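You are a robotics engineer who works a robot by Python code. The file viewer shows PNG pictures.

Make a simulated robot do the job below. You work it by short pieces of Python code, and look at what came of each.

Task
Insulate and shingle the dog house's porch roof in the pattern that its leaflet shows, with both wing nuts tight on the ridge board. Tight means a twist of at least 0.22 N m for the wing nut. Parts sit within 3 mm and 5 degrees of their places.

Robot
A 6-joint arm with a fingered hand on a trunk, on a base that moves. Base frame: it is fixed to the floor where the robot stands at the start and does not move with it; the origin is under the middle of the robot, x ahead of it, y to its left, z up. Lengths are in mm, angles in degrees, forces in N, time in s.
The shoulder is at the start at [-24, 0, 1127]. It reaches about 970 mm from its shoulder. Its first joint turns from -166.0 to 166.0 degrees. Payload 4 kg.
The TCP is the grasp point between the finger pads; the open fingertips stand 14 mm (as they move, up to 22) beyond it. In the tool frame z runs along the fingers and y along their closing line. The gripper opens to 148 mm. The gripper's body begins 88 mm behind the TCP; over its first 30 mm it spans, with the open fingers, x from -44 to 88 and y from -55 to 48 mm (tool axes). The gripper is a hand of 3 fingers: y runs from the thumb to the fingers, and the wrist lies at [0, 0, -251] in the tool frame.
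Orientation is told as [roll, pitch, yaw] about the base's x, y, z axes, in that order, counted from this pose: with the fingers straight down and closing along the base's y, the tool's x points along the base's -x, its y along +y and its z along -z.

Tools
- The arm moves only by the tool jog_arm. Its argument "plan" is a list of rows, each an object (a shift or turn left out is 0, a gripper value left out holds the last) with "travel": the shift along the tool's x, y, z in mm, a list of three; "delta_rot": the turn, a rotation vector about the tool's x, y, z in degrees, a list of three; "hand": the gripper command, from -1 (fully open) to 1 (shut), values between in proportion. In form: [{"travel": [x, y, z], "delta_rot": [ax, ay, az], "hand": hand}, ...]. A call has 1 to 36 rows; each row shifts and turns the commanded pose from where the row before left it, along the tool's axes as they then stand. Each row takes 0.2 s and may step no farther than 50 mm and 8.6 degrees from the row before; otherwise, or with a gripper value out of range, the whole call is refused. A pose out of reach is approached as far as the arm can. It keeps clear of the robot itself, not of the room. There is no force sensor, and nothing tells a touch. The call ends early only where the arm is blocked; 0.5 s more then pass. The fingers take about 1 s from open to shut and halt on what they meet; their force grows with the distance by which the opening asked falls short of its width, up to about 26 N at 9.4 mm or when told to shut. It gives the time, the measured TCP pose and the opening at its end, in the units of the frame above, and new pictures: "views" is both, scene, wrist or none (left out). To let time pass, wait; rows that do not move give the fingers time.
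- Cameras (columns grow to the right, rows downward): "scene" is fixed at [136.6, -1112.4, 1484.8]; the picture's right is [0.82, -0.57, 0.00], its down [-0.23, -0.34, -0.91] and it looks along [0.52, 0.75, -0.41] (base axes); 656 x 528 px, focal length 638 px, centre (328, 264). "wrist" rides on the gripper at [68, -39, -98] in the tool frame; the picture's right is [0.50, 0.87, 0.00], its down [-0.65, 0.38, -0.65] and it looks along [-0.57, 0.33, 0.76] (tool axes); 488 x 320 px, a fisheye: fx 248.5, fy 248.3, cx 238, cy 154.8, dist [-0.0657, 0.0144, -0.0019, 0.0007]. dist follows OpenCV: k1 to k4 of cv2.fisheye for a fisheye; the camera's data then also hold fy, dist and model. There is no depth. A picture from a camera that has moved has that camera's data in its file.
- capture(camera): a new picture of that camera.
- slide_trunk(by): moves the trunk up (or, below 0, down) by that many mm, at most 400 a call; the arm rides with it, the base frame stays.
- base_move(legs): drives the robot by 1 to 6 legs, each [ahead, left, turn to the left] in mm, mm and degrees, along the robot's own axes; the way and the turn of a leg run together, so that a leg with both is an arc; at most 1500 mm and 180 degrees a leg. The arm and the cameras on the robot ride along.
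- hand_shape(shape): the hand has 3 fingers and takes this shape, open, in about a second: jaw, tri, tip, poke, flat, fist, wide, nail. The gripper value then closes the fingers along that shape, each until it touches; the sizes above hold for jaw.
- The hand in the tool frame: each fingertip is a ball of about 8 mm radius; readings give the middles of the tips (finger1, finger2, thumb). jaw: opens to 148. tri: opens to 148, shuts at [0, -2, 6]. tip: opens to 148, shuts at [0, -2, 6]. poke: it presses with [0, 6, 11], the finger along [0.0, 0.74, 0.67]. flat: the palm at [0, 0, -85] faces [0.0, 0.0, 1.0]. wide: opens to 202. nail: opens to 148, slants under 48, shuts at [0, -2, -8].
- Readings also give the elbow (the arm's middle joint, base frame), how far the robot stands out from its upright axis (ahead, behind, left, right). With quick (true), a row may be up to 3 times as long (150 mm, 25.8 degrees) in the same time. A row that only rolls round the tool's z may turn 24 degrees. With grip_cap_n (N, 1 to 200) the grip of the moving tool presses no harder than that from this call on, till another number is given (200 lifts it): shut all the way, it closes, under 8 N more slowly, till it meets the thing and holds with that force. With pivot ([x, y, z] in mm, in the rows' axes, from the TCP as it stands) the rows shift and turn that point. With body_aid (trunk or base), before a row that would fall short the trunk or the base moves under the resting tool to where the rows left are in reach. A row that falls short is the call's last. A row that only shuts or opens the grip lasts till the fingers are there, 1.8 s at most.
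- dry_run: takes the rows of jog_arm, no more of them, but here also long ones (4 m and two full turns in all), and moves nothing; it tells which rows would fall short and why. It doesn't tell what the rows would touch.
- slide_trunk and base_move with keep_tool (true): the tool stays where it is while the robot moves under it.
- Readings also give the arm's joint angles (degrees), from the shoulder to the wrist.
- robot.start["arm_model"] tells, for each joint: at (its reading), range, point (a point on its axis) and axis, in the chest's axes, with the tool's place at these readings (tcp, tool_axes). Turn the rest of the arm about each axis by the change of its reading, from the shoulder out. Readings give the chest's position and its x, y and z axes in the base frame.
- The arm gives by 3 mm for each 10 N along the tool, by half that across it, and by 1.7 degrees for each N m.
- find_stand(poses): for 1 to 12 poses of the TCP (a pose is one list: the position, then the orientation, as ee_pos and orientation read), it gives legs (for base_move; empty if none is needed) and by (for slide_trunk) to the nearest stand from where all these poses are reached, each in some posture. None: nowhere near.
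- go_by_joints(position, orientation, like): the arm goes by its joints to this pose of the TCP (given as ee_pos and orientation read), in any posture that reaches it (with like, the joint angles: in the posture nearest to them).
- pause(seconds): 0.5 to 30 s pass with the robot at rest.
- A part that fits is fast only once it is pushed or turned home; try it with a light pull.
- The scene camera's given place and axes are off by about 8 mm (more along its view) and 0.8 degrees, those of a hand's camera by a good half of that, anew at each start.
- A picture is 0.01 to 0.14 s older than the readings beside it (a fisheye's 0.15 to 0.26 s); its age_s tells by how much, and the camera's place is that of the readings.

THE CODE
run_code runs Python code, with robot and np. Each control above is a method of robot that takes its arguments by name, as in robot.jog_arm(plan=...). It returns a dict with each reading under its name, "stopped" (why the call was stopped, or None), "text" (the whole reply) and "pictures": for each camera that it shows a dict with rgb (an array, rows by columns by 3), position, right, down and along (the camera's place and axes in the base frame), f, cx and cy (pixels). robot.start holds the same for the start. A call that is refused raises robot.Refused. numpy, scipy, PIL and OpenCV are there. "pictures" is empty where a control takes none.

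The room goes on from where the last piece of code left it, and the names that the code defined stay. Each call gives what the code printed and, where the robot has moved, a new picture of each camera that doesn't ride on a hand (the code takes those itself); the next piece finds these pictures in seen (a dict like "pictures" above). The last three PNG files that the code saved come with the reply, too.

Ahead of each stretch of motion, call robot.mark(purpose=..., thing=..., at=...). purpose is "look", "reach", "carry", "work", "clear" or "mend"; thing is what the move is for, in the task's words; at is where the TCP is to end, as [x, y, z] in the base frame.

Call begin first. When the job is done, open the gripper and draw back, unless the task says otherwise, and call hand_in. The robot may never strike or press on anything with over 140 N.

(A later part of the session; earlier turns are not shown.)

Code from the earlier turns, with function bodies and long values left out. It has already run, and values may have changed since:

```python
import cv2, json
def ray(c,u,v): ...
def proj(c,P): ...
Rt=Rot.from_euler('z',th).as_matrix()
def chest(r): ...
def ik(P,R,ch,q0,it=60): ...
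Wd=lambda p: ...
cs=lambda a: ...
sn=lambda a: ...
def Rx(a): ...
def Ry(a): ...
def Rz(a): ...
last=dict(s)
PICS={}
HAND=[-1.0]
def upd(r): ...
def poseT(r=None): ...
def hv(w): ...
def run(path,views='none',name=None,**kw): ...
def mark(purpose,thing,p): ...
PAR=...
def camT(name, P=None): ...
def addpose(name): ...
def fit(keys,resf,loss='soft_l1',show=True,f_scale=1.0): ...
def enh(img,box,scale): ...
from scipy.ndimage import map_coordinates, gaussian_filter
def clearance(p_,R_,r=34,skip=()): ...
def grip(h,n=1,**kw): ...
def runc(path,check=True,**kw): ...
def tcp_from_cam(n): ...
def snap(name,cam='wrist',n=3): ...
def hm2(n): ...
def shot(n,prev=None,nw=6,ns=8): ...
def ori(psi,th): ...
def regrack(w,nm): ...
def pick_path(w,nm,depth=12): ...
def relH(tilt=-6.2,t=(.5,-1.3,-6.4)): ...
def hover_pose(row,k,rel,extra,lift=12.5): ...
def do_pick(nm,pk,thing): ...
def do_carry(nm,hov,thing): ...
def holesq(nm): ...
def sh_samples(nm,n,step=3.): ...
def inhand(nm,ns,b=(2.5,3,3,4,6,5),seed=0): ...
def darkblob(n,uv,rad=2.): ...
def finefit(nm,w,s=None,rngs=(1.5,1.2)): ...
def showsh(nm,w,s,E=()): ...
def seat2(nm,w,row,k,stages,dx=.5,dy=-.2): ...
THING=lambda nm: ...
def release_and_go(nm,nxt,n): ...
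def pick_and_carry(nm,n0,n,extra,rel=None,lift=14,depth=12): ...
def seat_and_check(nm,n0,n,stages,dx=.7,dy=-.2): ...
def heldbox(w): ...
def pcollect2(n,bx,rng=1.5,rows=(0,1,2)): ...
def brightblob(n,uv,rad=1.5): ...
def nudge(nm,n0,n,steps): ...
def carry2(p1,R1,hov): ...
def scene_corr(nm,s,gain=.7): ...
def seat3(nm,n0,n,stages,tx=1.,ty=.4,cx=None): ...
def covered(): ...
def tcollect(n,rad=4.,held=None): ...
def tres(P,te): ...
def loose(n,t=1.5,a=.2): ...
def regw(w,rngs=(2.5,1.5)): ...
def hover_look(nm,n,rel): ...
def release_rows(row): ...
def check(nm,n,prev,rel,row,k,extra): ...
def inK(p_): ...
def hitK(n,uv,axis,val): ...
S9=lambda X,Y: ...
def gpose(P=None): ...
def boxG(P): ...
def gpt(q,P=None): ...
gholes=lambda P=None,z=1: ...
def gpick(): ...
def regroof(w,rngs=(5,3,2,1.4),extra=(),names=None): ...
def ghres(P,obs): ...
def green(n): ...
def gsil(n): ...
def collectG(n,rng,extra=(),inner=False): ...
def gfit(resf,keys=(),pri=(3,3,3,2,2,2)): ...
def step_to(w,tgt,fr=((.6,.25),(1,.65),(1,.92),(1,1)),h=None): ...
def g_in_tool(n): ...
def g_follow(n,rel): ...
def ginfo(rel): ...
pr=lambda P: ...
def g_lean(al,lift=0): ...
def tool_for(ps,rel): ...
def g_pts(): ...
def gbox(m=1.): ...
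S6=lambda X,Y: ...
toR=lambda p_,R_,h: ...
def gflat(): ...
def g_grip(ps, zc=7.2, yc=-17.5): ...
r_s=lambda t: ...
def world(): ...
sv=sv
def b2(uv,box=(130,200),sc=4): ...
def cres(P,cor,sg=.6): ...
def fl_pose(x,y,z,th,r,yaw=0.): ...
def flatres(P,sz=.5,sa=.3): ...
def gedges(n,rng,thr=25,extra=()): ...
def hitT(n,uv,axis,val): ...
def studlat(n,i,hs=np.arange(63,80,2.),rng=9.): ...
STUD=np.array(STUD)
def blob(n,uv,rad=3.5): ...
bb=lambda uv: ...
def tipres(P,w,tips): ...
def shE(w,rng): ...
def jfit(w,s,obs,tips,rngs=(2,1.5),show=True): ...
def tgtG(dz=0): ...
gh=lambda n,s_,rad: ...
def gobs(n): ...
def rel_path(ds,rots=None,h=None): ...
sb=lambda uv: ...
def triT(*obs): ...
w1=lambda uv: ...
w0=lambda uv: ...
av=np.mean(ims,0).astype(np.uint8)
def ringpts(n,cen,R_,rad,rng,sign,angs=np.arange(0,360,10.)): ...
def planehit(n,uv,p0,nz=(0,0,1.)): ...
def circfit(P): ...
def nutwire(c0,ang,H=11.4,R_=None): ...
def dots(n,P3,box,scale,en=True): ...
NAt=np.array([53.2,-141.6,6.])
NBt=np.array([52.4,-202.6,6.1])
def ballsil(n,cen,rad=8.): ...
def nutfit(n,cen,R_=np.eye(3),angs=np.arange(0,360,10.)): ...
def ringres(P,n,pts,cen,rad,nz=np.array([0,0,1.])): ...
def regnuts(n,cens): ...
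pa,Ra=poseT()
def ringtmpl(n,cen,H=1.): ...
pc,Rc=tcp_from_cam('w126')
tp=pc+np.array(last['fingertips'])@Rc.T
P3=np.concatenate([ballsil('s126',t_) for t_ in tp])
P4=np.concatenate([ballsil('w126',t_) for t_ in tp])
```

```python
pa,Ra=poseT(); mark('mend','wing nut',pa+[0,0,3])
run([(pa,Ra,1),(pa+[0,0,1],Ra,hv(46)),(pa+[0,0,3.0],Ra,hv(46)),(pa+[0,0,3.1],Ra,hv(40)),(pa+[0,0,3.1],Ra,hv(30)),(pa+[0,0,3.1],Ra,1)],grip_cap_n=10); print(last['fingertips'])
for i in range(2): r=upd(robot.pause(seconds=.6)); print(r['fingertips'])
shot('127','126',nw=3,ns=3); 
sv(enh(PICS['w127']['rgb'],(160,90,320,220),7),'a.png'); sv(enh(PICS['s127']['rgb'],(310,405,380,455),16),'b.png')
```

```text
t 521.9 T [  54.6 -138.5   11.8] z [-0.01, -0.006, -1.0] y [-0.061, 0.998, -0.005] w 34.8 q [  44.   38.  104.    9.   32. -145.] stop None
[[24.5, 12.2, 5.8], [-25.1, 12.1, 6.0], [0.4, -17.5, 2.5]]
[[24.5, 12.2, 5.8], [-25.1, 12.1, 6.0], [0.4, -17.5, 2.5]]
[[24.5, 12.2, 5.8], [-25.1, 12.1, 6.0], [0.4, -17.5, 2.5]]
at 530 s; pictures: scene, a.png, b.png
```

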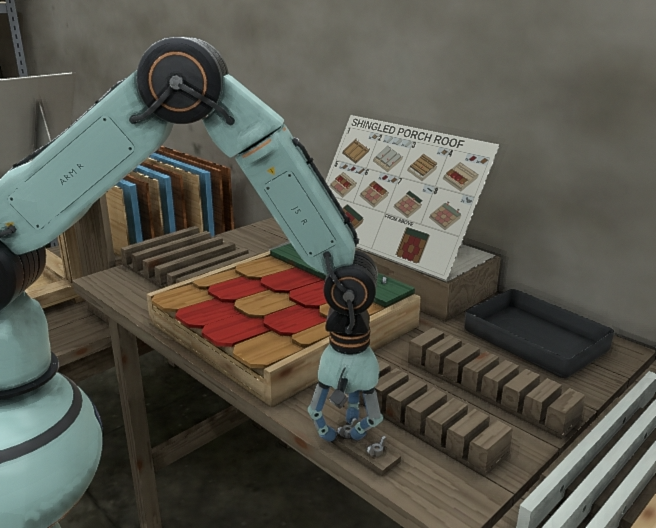

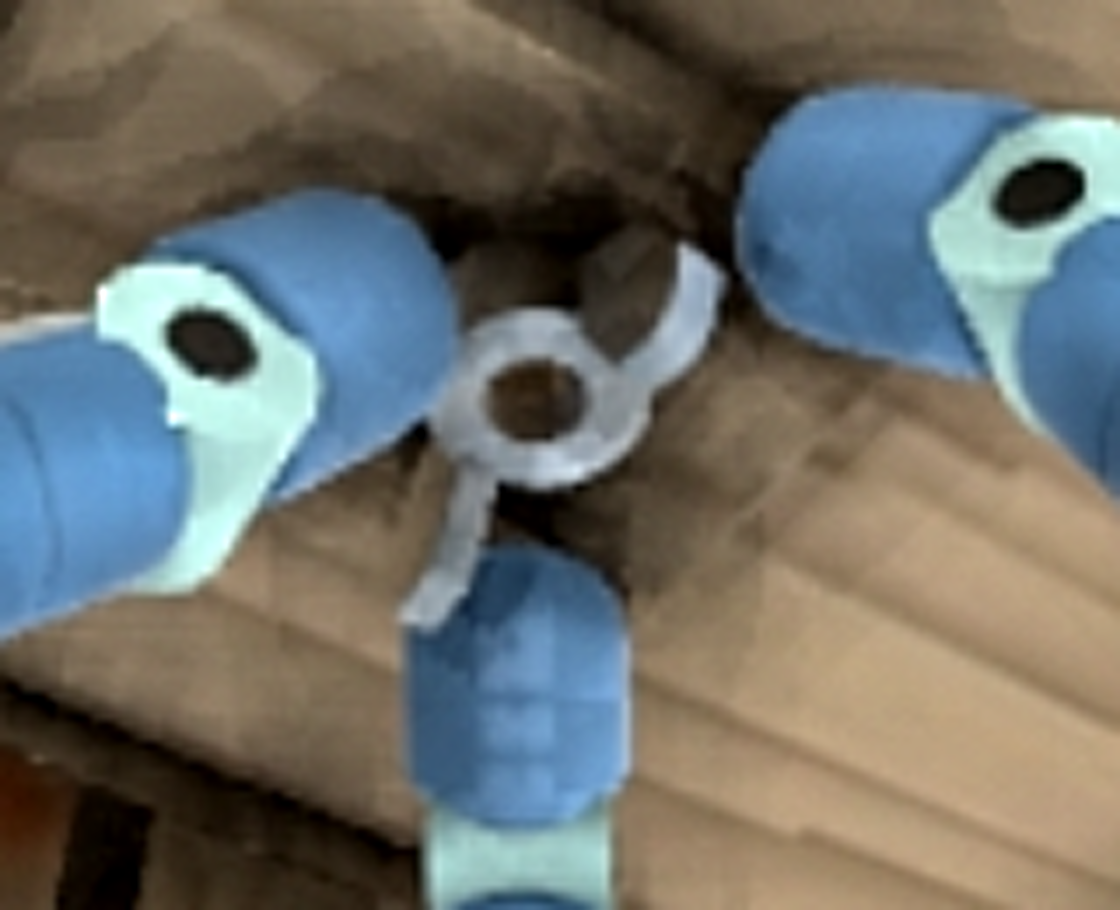

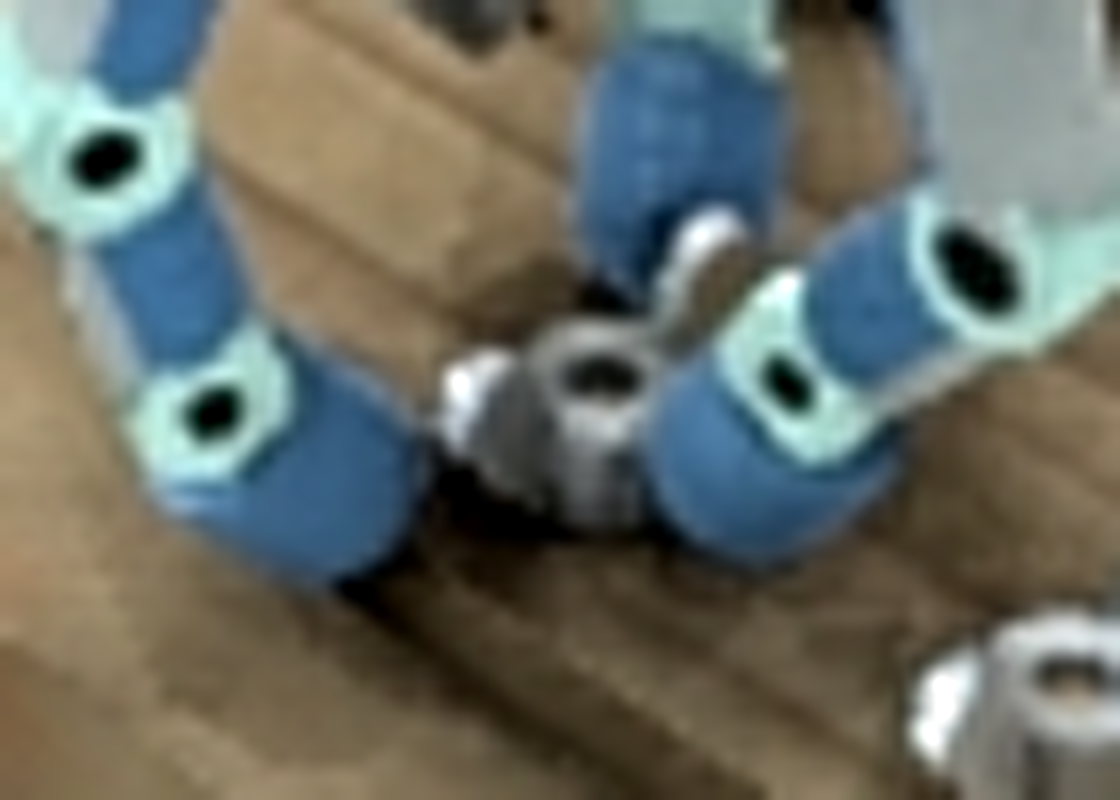

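```python
a_=np.radians(np.arange(0,360,8)); ring=lambda c0,r_,z_:c0+np.c_[r_*np.cos(a_),r_*np.sin(a_),np.full(len(a_),z_)]
ims=[]
for c0,box in((NBt,(120,60,175,115)),(NAt,(212,110,267,165))):
    im=PICS['w125']['rgb'][box[1]:box[3],box[0]:box[2]].astype(float); im=np.clip((im/110)**.7*255,0,255).astype(np.uint8); im=np.ascontiguousarray(cv2.resize(im,None,fx=11,fy=11,interpolation=cv2.INTER_CUBIC))
    for z_,col in((-8,(255,0,0)),(-10,(0,255,0)),(-12,(0,128,255))):
        for q in ((proj(camT('w125'),ring(c0,9.2,z_))-box[:2])+.5)*11-.5: cv2.circle(im,(int(round(q[0])),int(round(q[1]))),1,col,-1)
    ims.append(im)
sv(np.hstack(ims),'a.png')
for h_ in(-2,-4,-6):
    print(h_,[hitT('w124',b2(q,(105,15),7),2,h_).round(1) for q in[(197,92),(78,478)]],[hitT('s123',sb(q),2,h_).round(1) for q in[(675,655),(858,515)]])
```

```text
-2 [array([  28.7, -231. ,   -2. ]), array([  72.5, -230. ,   -2. ])] [array([  28.4, -234.7,   -2. ]), array([  70.8, -234.8,   -2. ])]
-4 [array([  29.5, -231.6,   -4. ]), array([  73.8, -230.6,   -4. ])] [array([  30.1, -233.3,   -4. ]), array([  72.7, -233.4,   -4. ])]
-6 [array([  30.2, -232.2,   -6. ]), array([  75.1, -231.2,   -6. ])] [array([  31.9, -232. ,   -6. ]), array([  74.5, -232. ,   -6. ])]
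at 530 s; pictures: a.png
```

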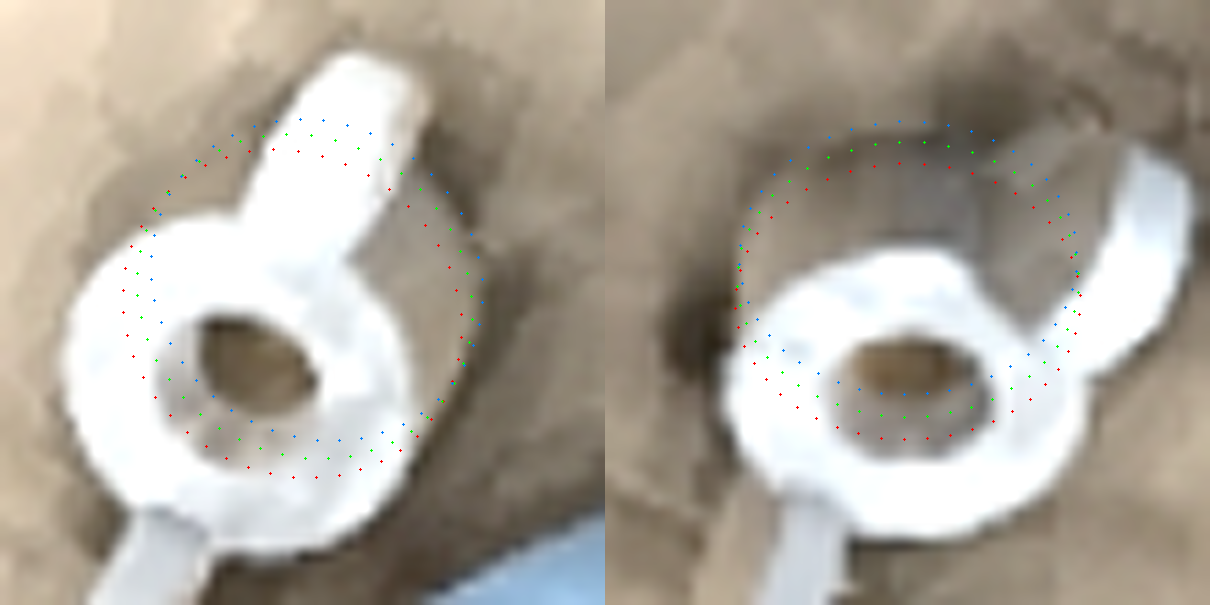

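```python
pa,Ra=poseT(); mark('mend','wing nut',pa+[0,0,3.4])
r=run([(pa,Ra,1),(pa+[0,0,1],Ra,hv(46)),(pa+[0,0,3.3],Ra,hv(46)),(pa+[0,0,3.4],Ra,hv(42)),(pa+[0,0,3.4],Ra,hv(34)),(pa+[0,0,3.4],Ra,hv(30))],grip_cap_n=7); print(last['fingertips'])
snap('w128','wrist',3); addpose('w128')
for x_ in 'xyzabc': PAR['w128_'+x_]=PAR['w126_'+x_]
regnuts('w128',[NAt,NBt])
sv(enh(PICS['w128']['rgb'],(160,90,320,220),7),'a.png')
```

```text
t 532.6 T [  55.9 -139.7   14.6] z [-0.01, -0.006, -1.0] y [-0.061, 0.998, -0.005] w 29.6 q [  44.   38.  104.    8.   32. -145.] stop None
[[14.8, 7.8, 3.8], [-16.2, 8.9, 4.1], [0.6, -18.1, 4.2]]
[-1.47, -0.98, 2.05, 0.11, 0.08, -0.49] [  52.6 -141.3   16.3] [-0. -0. -1.]
at 533 s; pictures: scene, a.png
```

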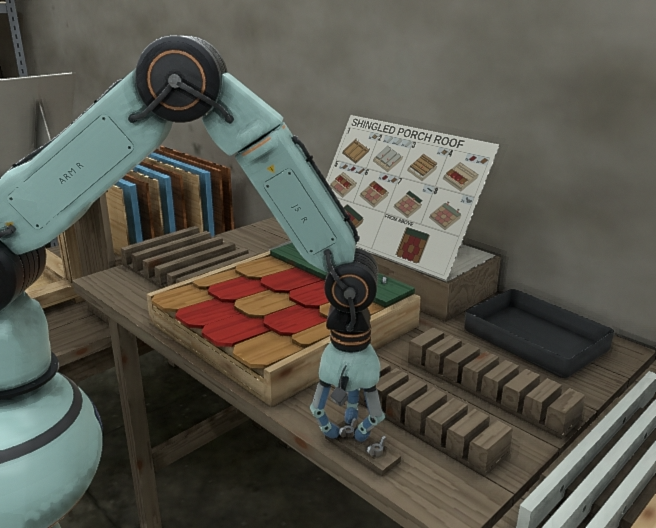

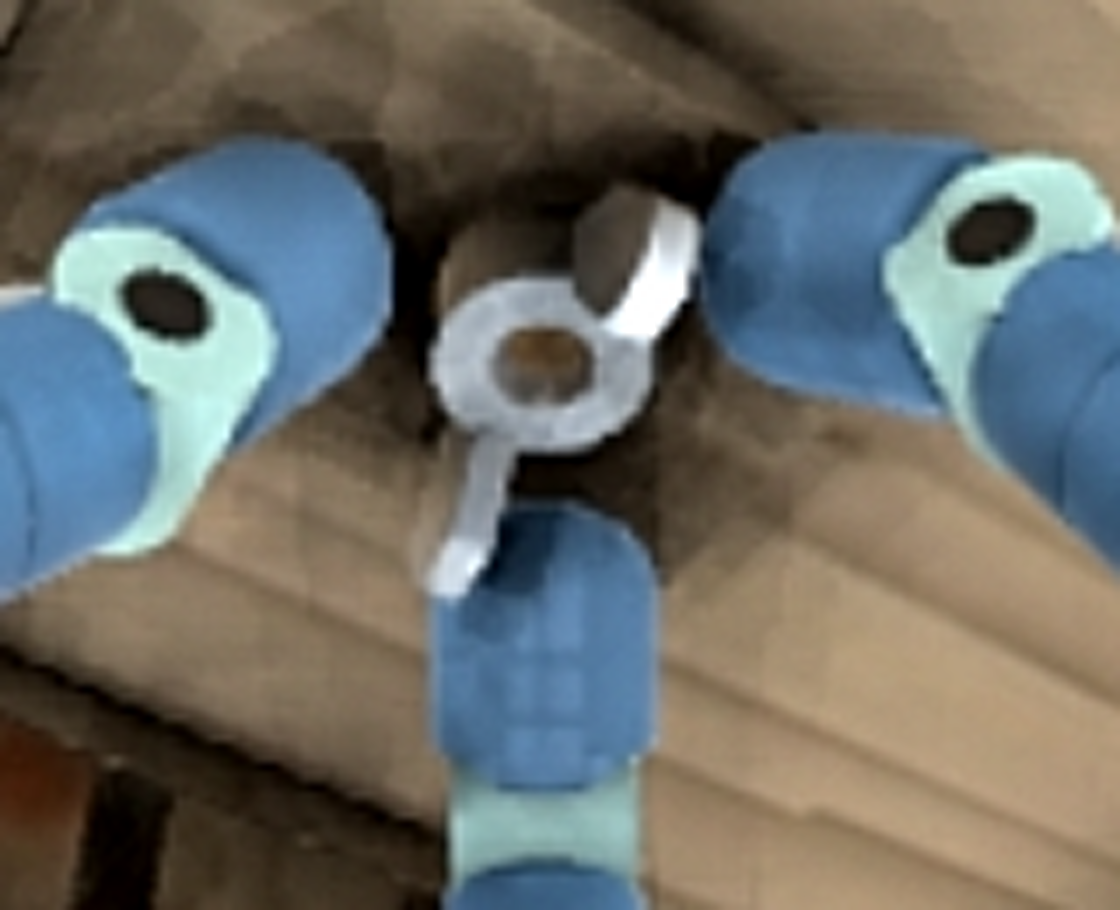

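```python
print(last['fingertips'])
grip(1,grip_cap_n=7)
for i in range(2): r=upd(robot.pause(seconds=.5)); print(r['fingertips'])
def wshot(n,prev,k=3):
    snap('w'+n,'wrist',k); addpose('w'+n); loose('w'+n,2.,.25)
    for x_ in 'xyzabc': PAR['w'+n+'_'+x_]=PAR['w'+prev+'_'+x_]
wshot('129','128',2); print(last['fingertips'])
sv(enh(PICS['w129']['rgb'],(160,90,320,220),7),'a.png')
```

```text
[[20.6, 11.3, 6.0], [-19.0, 10.7, 5.6], [0.4, -22.8, 6.2]]
t 534.3 T [  55.9 -139.8   14.7] z [-0.01, -0.006, -1.0] y [-0.061, 0.998, -0.005] w 13.1 q [  44.   38.  104.    8.   32. -145.] stop None
[[12.7, 8.6, 5.7], [-11.5, 6.7, 5.1], [-0.5, -14.5, 5.7]]
[[12.7, 8.6, 5.7], [-11.5, 6.7, 5.1], [-0.5, -14.5, 5.7]]
[[12.7, 8.6, 5.7], [-11.5, 6.7, 5.1], [-0.5, -14.5, 5.7]]
[[12.7, 8.6, 5.7], [-10.9, 7.6, 5.6], [-0.5, -14.5, 5.7]]
at 536 s; pictures: scene, a.png
```

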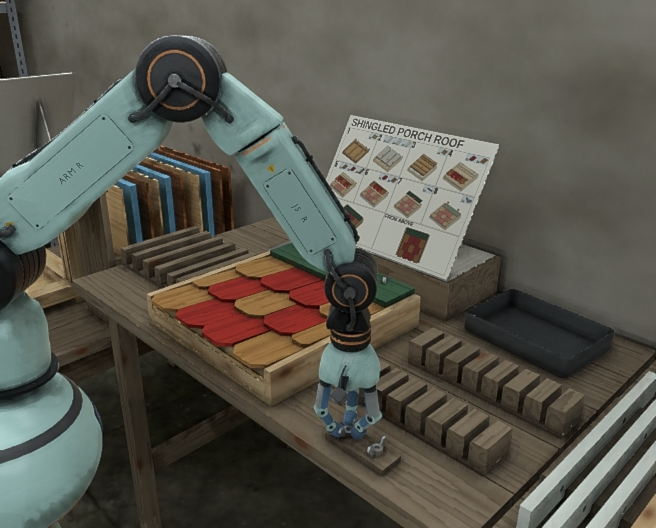

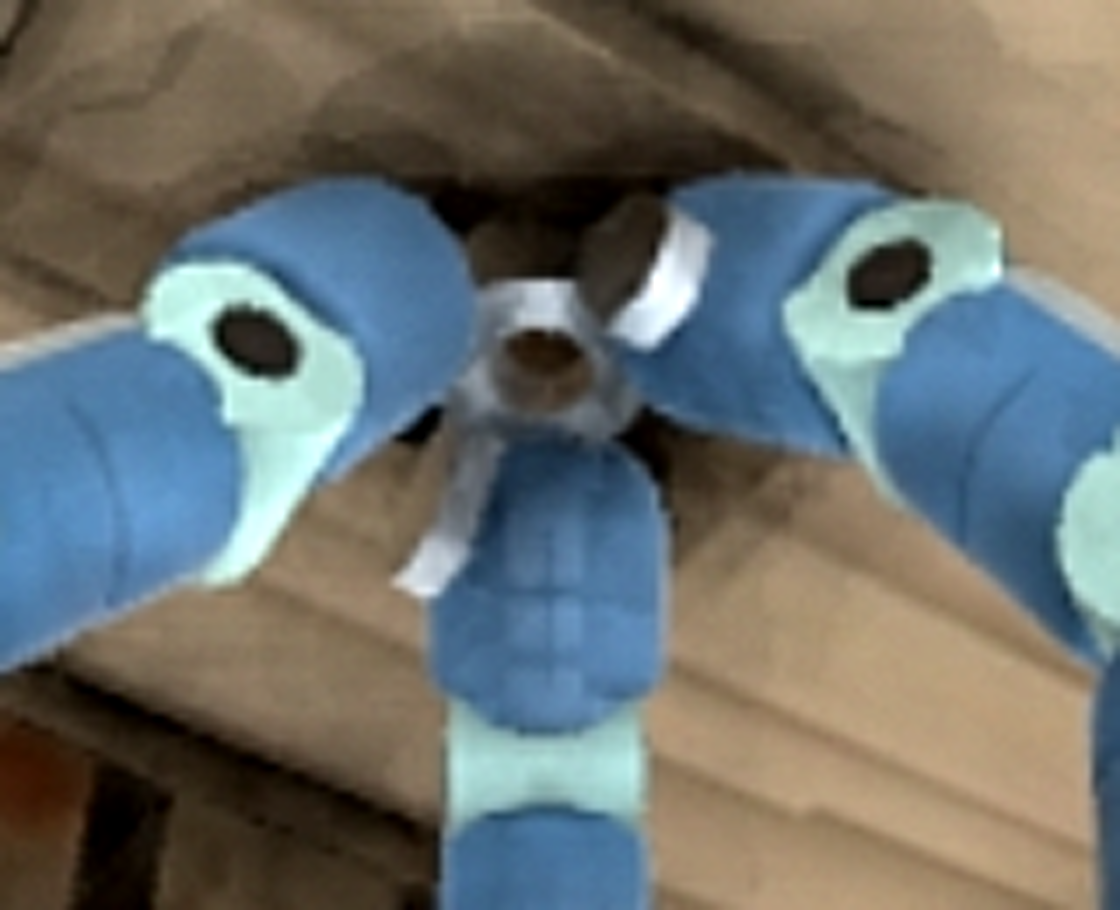

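```python
mark('carry','wing nut',STUD[0]+[0,0,45])
runc(rel_path([(0,0,2),(0,0,7),(0,0,12)])); print(last['fingertips']); wshot('130','129',3); snap('s130','scene',4)
sv(enh(PICS['w130']['rgb'],(160,90,320,220),7),'a.png'); sv(enh(PICS['s130']['rgb'],(310,395,380,450),16),'b.png')
```

```text
rows 3 err 0.0 margin 28 max dq [0. 1. 0. 0. 1. 0.] end [  44.   37.  104.    8.   34. -144.]
t 536.9 T [  55.4 -142.5   27.1] z [-0.01, -0.008, -1.0] y [-0.061, 0.998, -0.007] w 11.6 q [  44.   37.  104.    8.   34. -144.] stop None
[[9.6, 4.9, 5.3], [-7.5, 5.4, 5.0], [-0.2, -11.4, 5.0]]
at 537 s; pictures: scene, a.png, b.png
```

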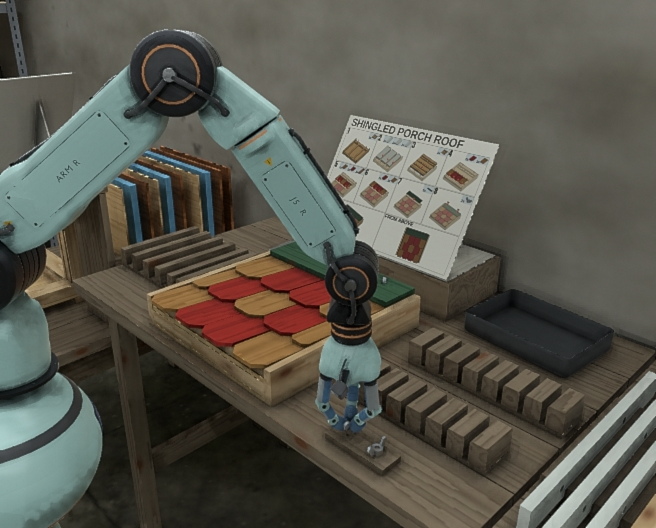

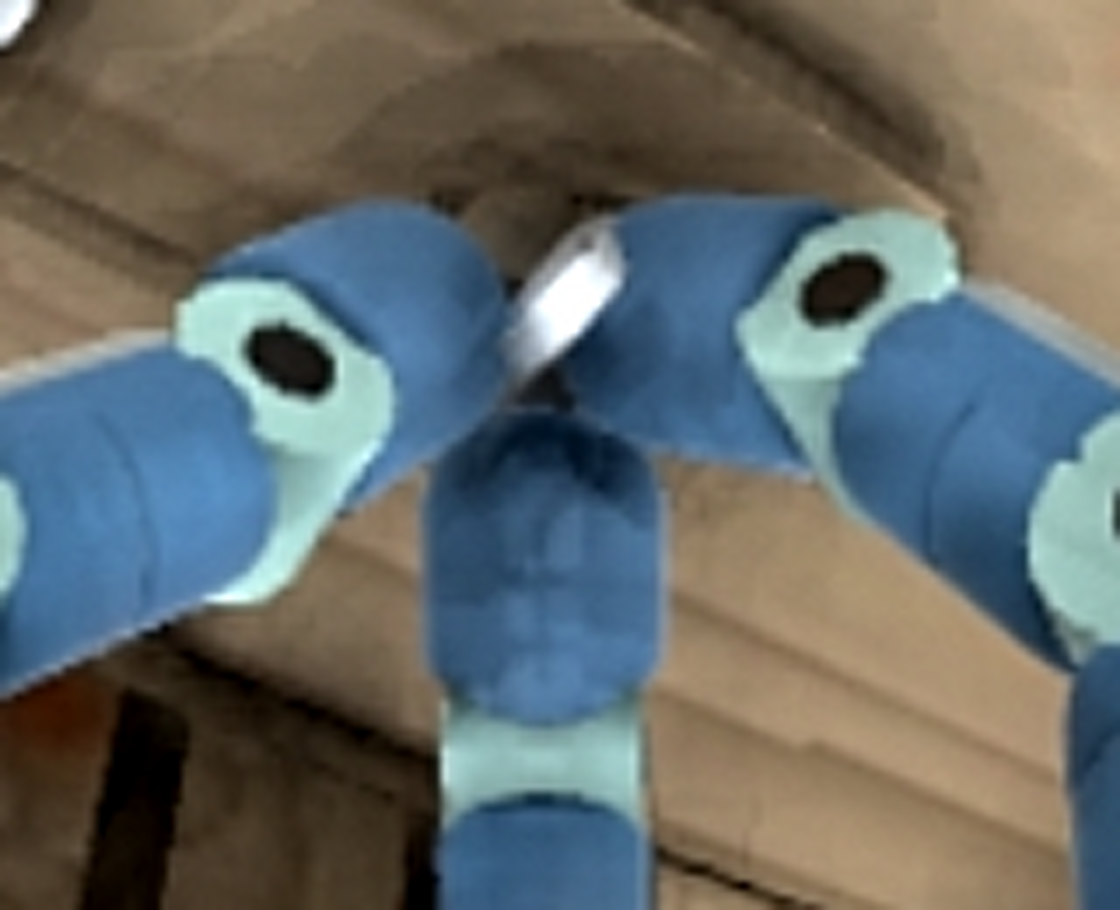

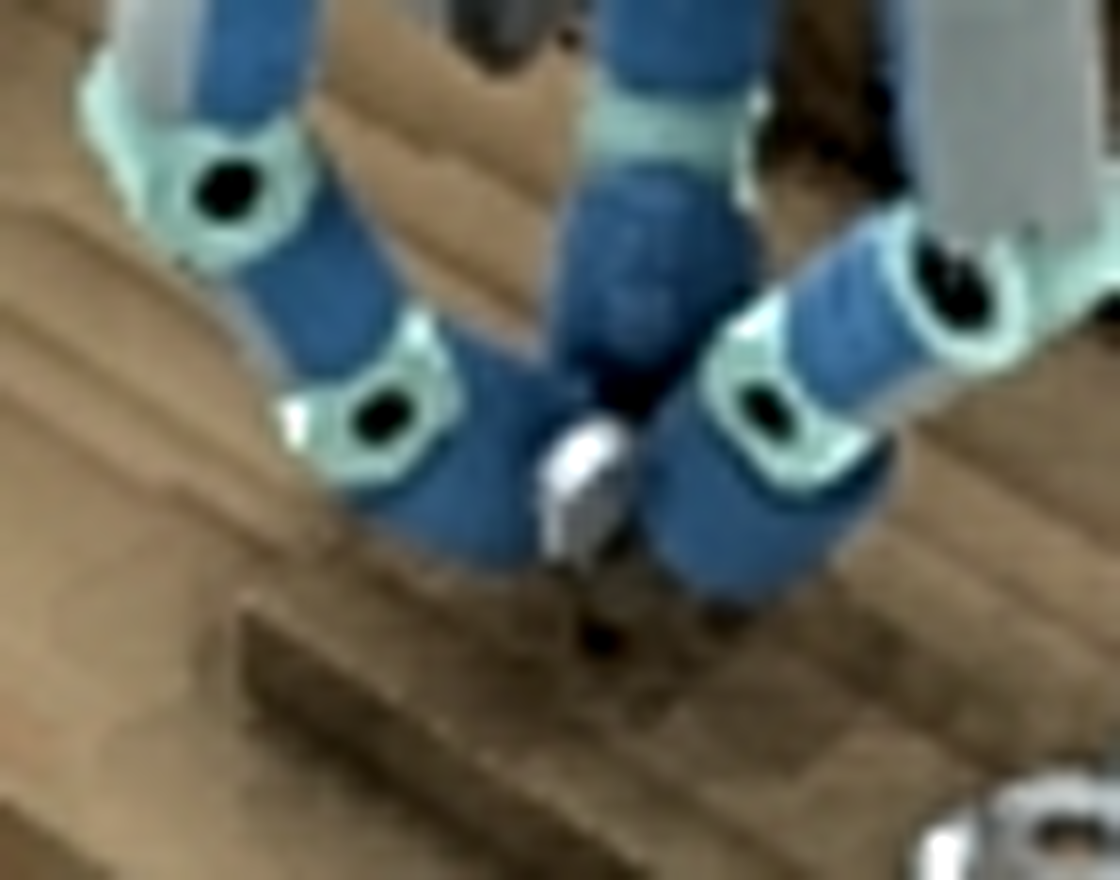

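```python
snap('w130b','wrist',10); snap('s130b','scene',14); print(last['fingertips'])
def gam(n,box,scale,top=130,g=.65):
    im=PICS[n]['rgb'][box[1]:box[3],box[0]:box[2]].astype(float); im=np.clip((im/top)**g*255,0,255).astype(np.uint8); return np.ascontiguousarray(cv2.resize(im,None,fx=scale,fy=scale,interpolation=cv2.INTER_CUBIC))
sv(gam('w130b',(195,95,285,175),12,110,.8),'a.png'); sv(gam('s130b',(322,405,372,450),22,110,.8),'b.png')
```

```text
[[9.6, 4.9, 5.3], [-7.5, 5.4, 5.0], [-0.2, -11.4, 5.0]]
at 537 s; pictures: a.png, b.png
```

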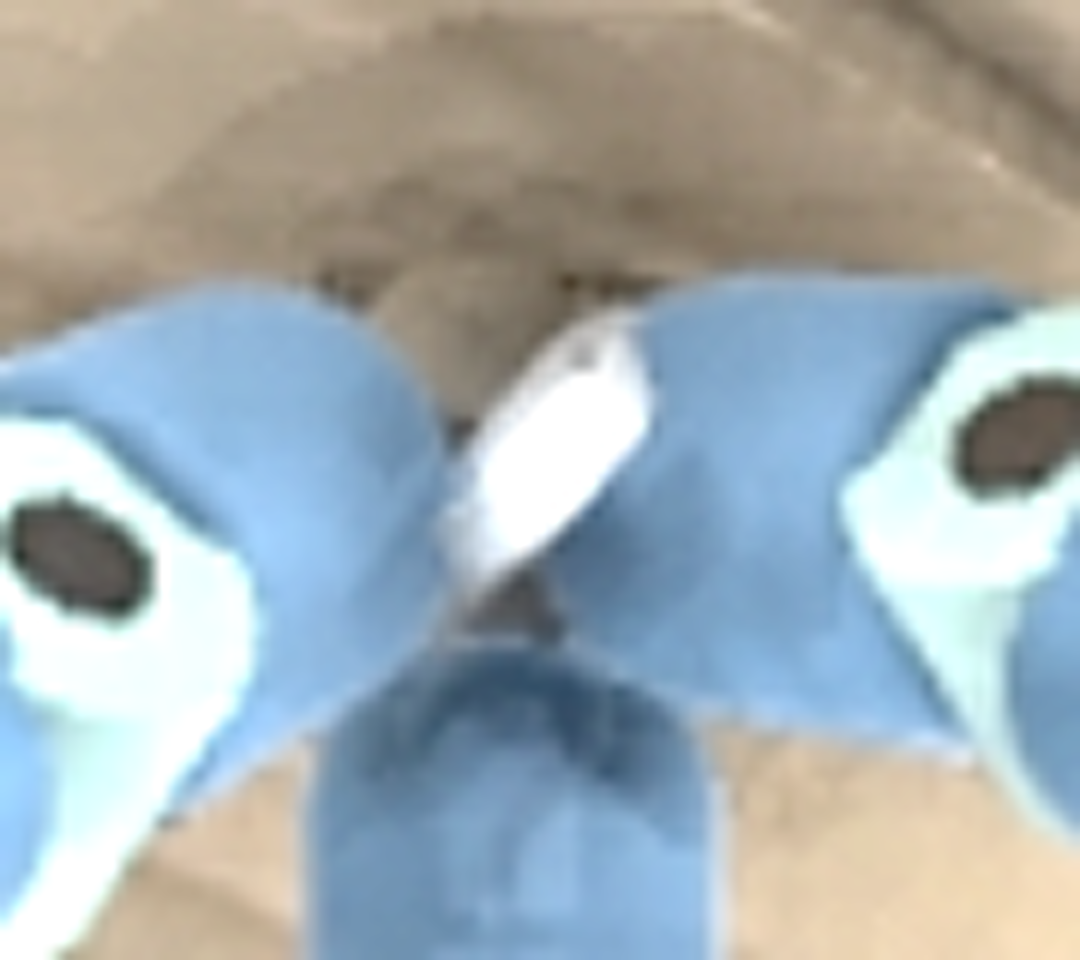

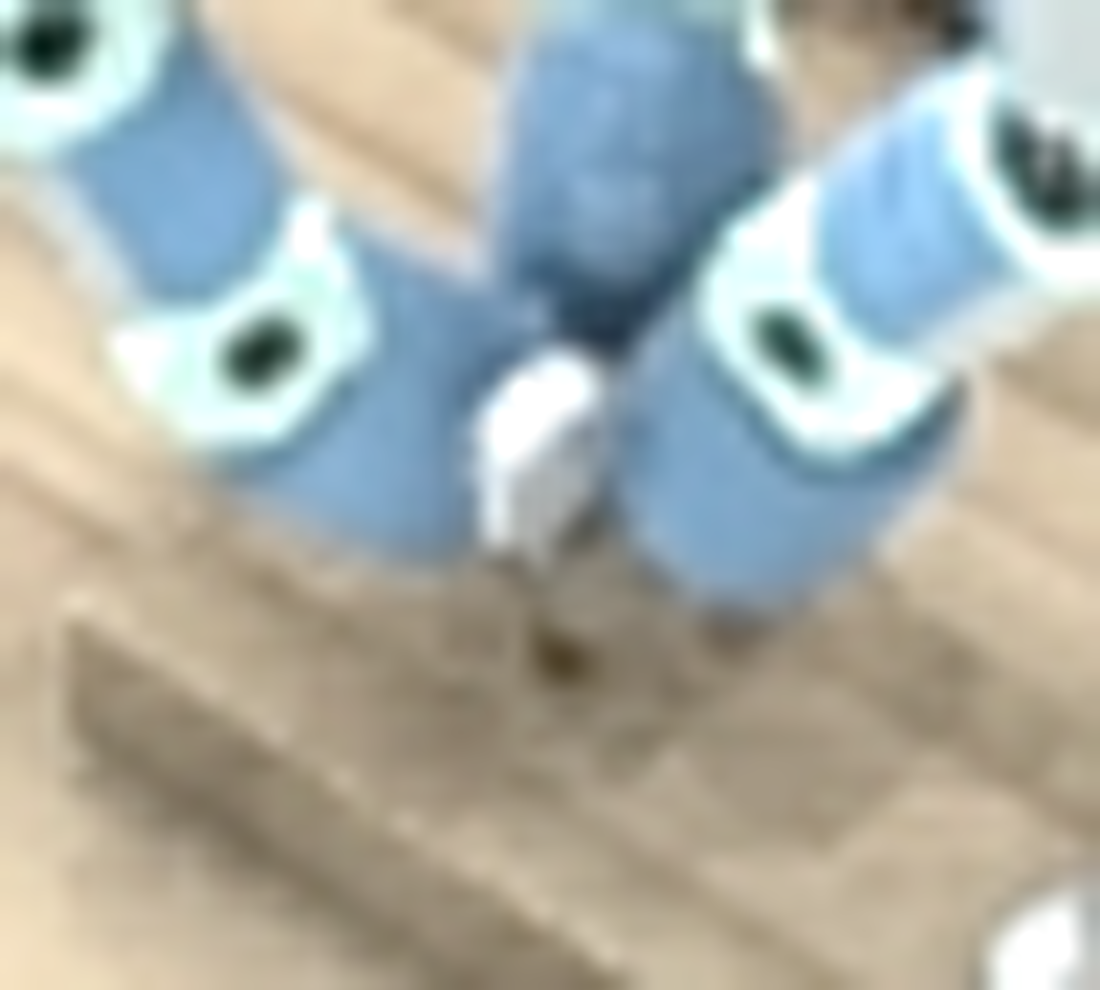

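```python
WG=dict(xc=14.2,zc=2.5,a=8.,b=8.,t=4.,al=0.)
def nutpts(c0,R_,wg=None,H=10.5,step=10):
    wg=wg or WG; a=np.radians(np.arange(0,360,step)); ring_=lambda r_,z_:np.c_[r_*np.cos(a),r_*np.sin(a),np.full(len(a),z_)]
    e=np.c_[wg['a']*np.cos(a),wg['b']*np.sin(a)]@np.array([[cs(wg['al']),sn(wg['al'])],[-sn(wg['al']),cs(wg['al'])]])+[wg['xc'],wg['zc']]; e=e[(e[:,0]>9)|(e[:,1]>0)]
    Wn=[np.c_[s_*e[:,0],np.full(len(e),y_),e[:,1]] for s_ in(1,-1) for y_ in(-wg['t']/2,wg['t']/2)]
    return c0+np.concatenate([ring_(9.2,0),ring_(4.3,0),ring_(9.2,-H)]+Wn)@R_.T
def gdots(n,P3,box,scale,top=160,g=.8):
    im=gam(n,box,scale,top,g)
    for q in ((proj(camT(n),np.array(P3))-box[:2])+.5)*scale-.5: cv2.circle(im,(int(round(q[0])),int(round(q[1]))),1,(255,0,0),-1)
    return im
def showfit():
    sv(np.hstack([gdots('w125',nutpts(NAt,Rz(3.3)),(212,108,272,186),9,230),gdots('w125',nutpts(NBt,Rz(-.7)),(112,58,172,136),9,230)]),'a.png')
    sv(np.hstack([gdots('sav',nutpts(NAt+[1,0,0],Rz(3.3)),(334,414,362,444),20,200),gdots('sav',nutpts(NBt+[1.5,0,0],Rz(-.7)),(363,432,391,462),20,200)]),'b.png')
showfit()
```

```text
at 537 s; pictures: a.png, b.png
```

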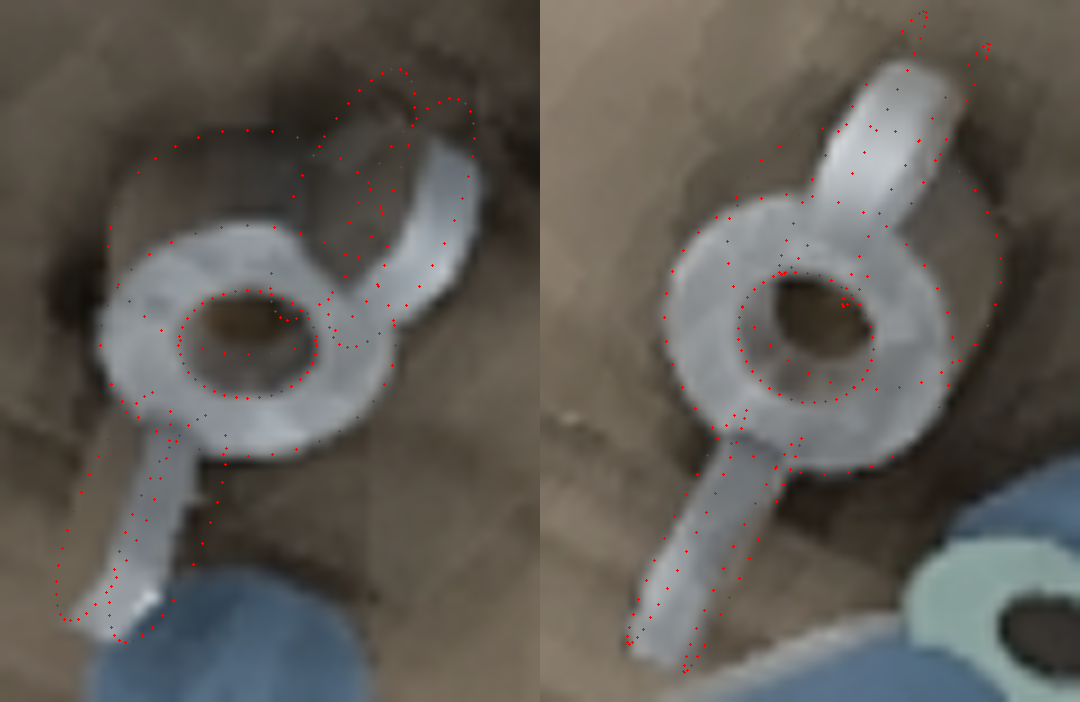

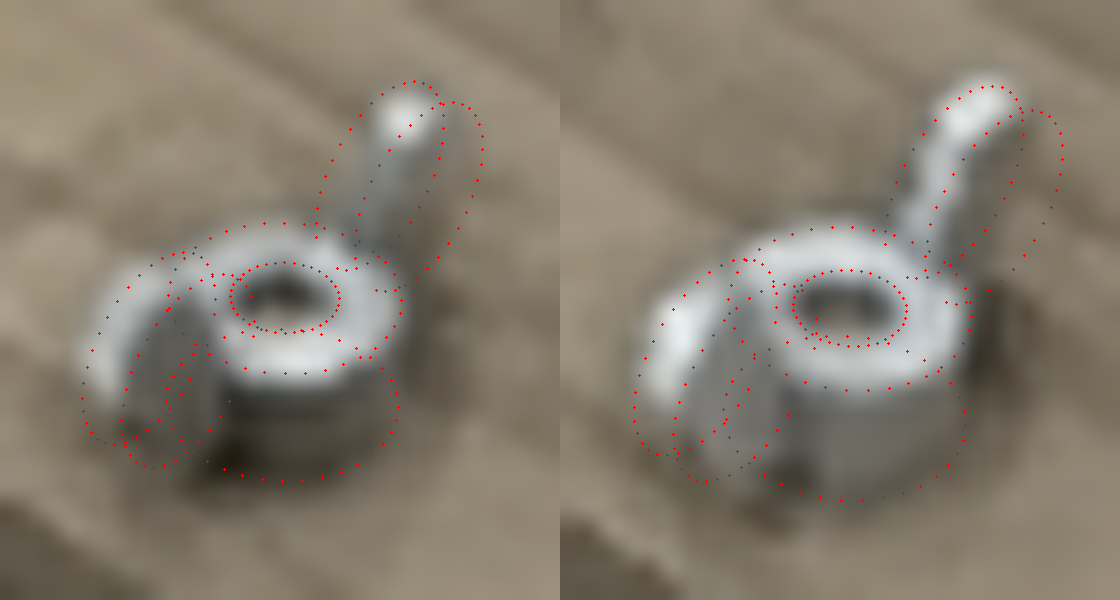

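```python
WG=dict(xc=13.4,zc=2.3,a=10.,b=6.,t=3.8,al=48.)
showfit()
```

```text
at 537 s; pictures: a.png, b.png
```

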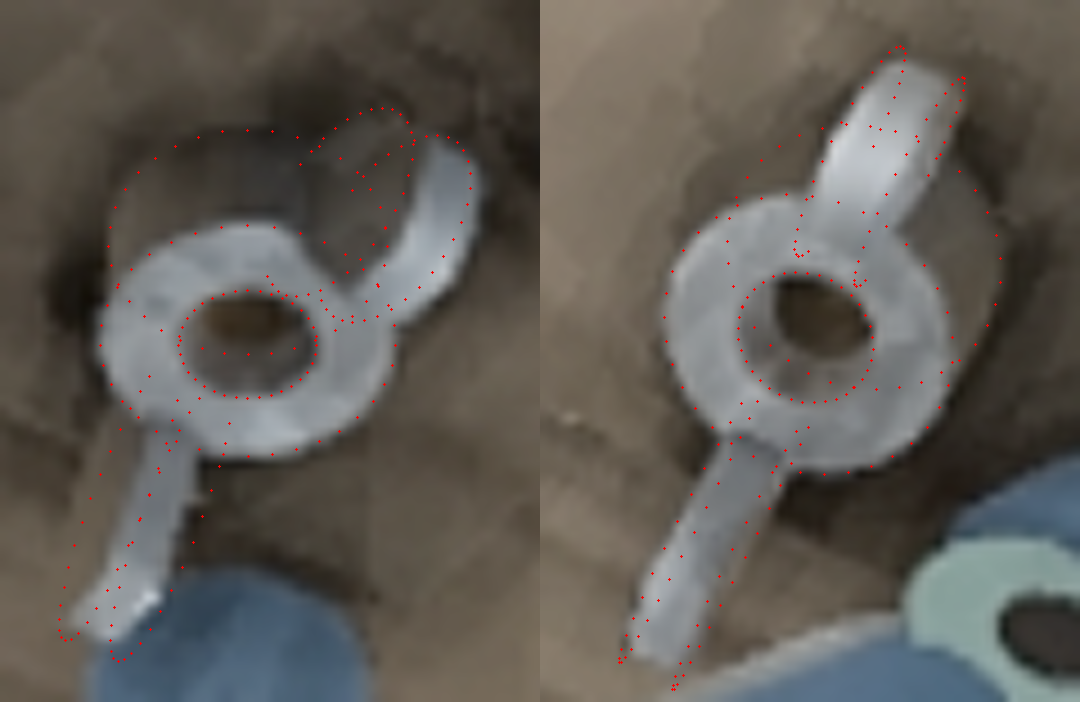

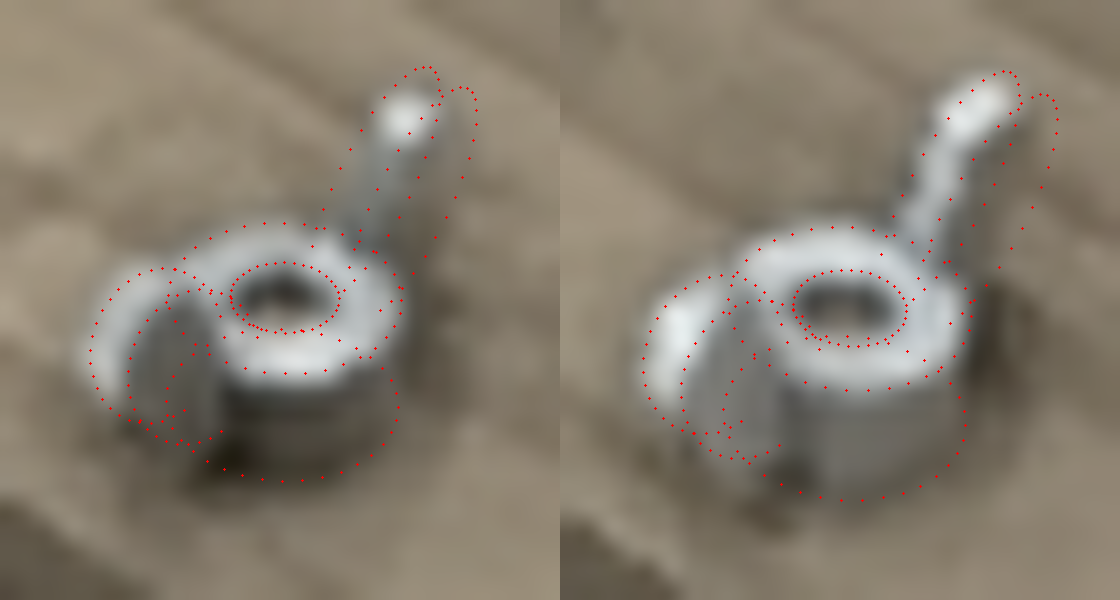

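```python
WG=dict(xc=13.4,zc=2.1,a=7.8,b=6.8,t=3.8,al=48.)
for x_ in 'xyzabc': PAR['w130b_'+x_]=PAR['w130_'+x_]
print(nutfit('w130b',NBt)); 
cen,fi,fo=nutfit('w130b',NBt); PAR['w130b_x']+=NBt[0]-cen[0]; PAR['w130b_y']+=NBt[1]-cen[1]
pc,Rc=tcp_from_cam('w130b'); print(pc)
def cand(hw,roll,pitch,yaw,uv=(545,440)):
    wc=hitT('w130b',b2(uv,(195,95),12),2,hw); R_=Rz(yaw)@Ry(pitch)@Rx(roll)   # near wing is the nut's -x wing
    return wc-R_@[-WG['xc'],0,WG['zc']],R_
PEG=NAt*[1,1,0]+[0,0,-4.5]; pegpts=np.r_[ring(PEG,3.5,0),ring(PEG,3.5,7)]
out_=[];out2=[]
for a in[(24,20,25,3),(22,20,25,3),(24,20,40,3)]:
    c0,R_=cand(*a); P3=nutpts(c0,R_,step=15); print(a,'hub top',c0.round(1),'base',(c0+R_@[0,0,-10.5]).round(1),'lowest',P3[:,2].min().round(1))
    out_.append(gdots('w130b',P3,(205,100,270,170),7,110)); out2.append(gdots('s130b',P3,(330,410,365,445),13,110))
sv(np.vstack([np.hstack(out_),np.hstack(out2)]),'a.png')
sv(np.hstack([gdots('w130b',pegpts,(205,100,270,170),7,110),gdots('s130b',pegpts,(330,410,365,445),14,110)]),'b.png')
```

```text
(array([  52.7, -201.5,    6.1]), array([  52.7, -201.5,    4.4]), array([  52.7, -201.5,    9.2]))
[  52.6 -142.4   28.5]
(24, 20, 25, 3) hub top [  53.7 -146.4   16.5] base [  49.4 -143.1    7.6] lowest 2.8
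(22, 20, 25, 3) hub top [  54.9 -145.6   14.5] base [  50.6 -142.3    5.6] lowest 0.8
(24, 20, 40, 3) hub top [  51.4 -146.6   13.9] base [  44.9 -143.3    6.3] lowest -0.2
at 537 s; pictures: a.png, b.png
```

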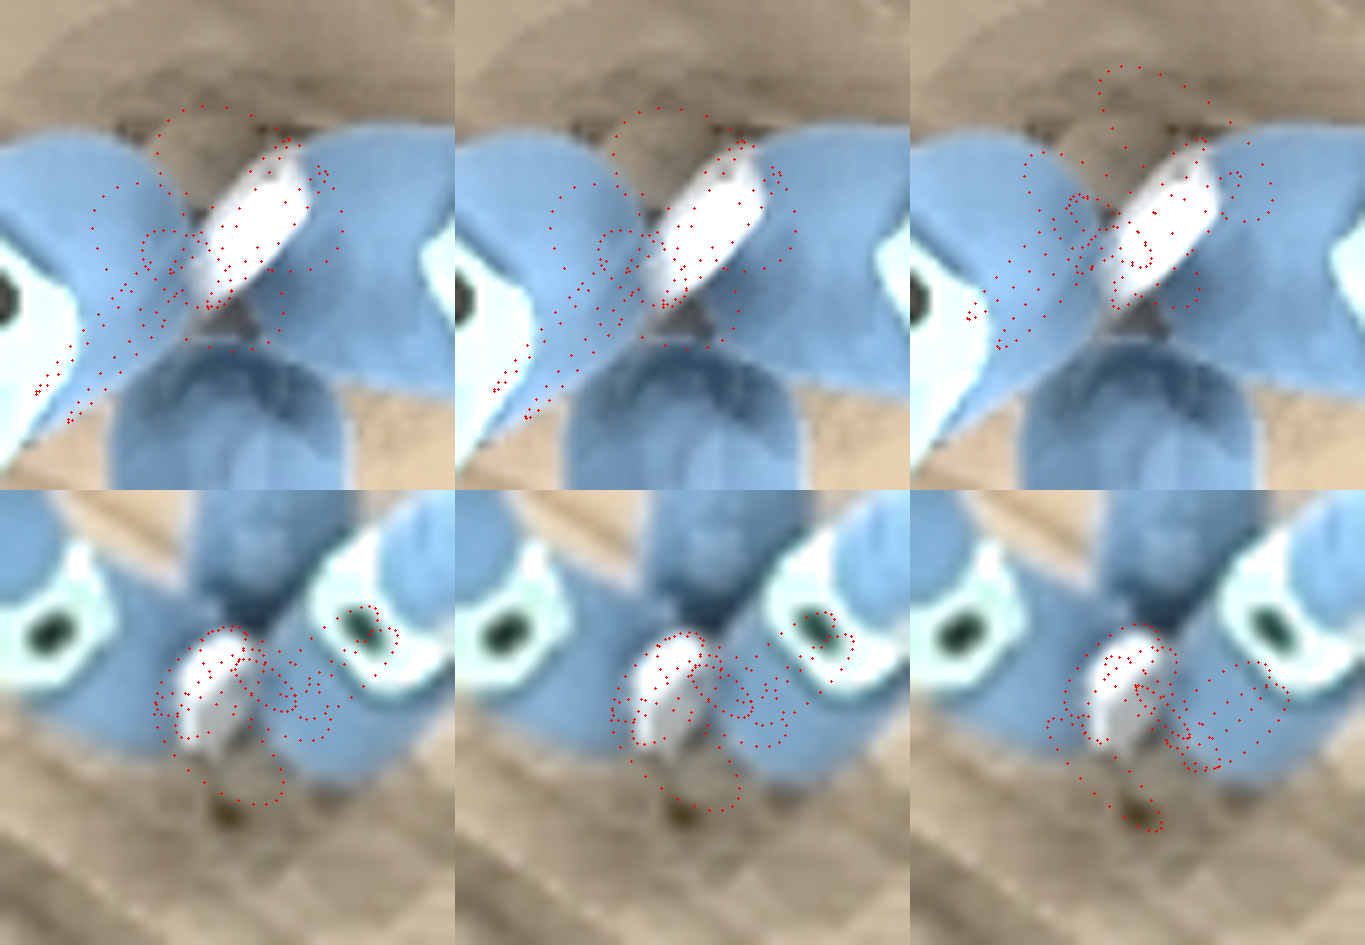

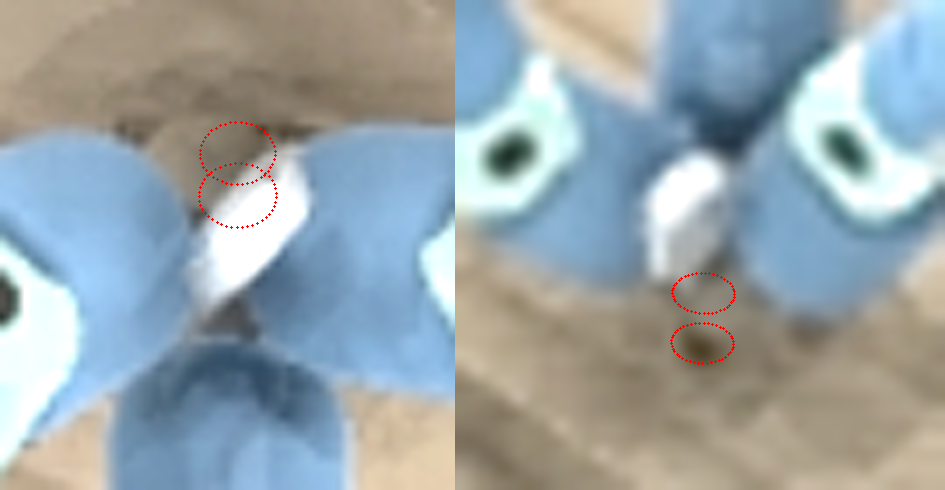

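```python
for k in('srack0','srack1','sideR'):
    f,lo,hi=world()[k]; print(k,f(np.array(lo,float)).round(),f(np.array(hi,float)).round())
pa,Ra=poseT(); off=pc-pa; print(off)
for cen in[(52,-72),(72,-72)]:
    print(cen,clearance(np.array([*cen,9.]),ori(-87,90),30,skip=('table',)),clearance(np.array([*cen,5.]),ori(-117,90),25,skip=('table',)))
print(chest(last))
for tg in[(403,83,97),(423,83,97),(423,83,85),(407,323,97),(427,323,97)]:
    q,e=ik(Wd(np.array(tg,float)),Rt@ori(-90,90),chest(last),np.array([10,62,34,0,75,-100.])); print(tg,q.round(),round(e,1))
```

```text
srack0 [ 136. -340.  -20.] [213. -66.  33.]
srack1 [ 296. -381.  -20.] [373. -67.  33.]
sideR [24. 10. -7.] [427.  20.  53.]
[-2.8  0.   1.5]
(52, -72) (38.4, 'srack0', 19) (23.5, 'srack0', 18)
(72, -72) (22.3, 'srack0', 20) (6.4, 'srack0', 19)
(array([ 191.9, -197.1, 1131.1]), array([[ 1. , -0.2,  0.1],
       [ 0.2,  1. ,  0. ],
       [-0.1,  0. ,  1. ]]))
(403, 83, 97) [  11.   66.   25.    1.   81. -101.] 0.1
(423, 83, 97) [  10.   78.   -0.    1.   94. -100.] 14.6
(423, 83, 85) [  10.   79.   -0.    1.   93. -100.] 13.9
(407, 323, 97) [ -9.  67.  23.  -1.  82. -81.] 0.0
(427, 323, 97) [ -9.  67.  23.  -1.  82. -81.] 16.2
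at 537 s; pictures: none, as the robot has not moved
```

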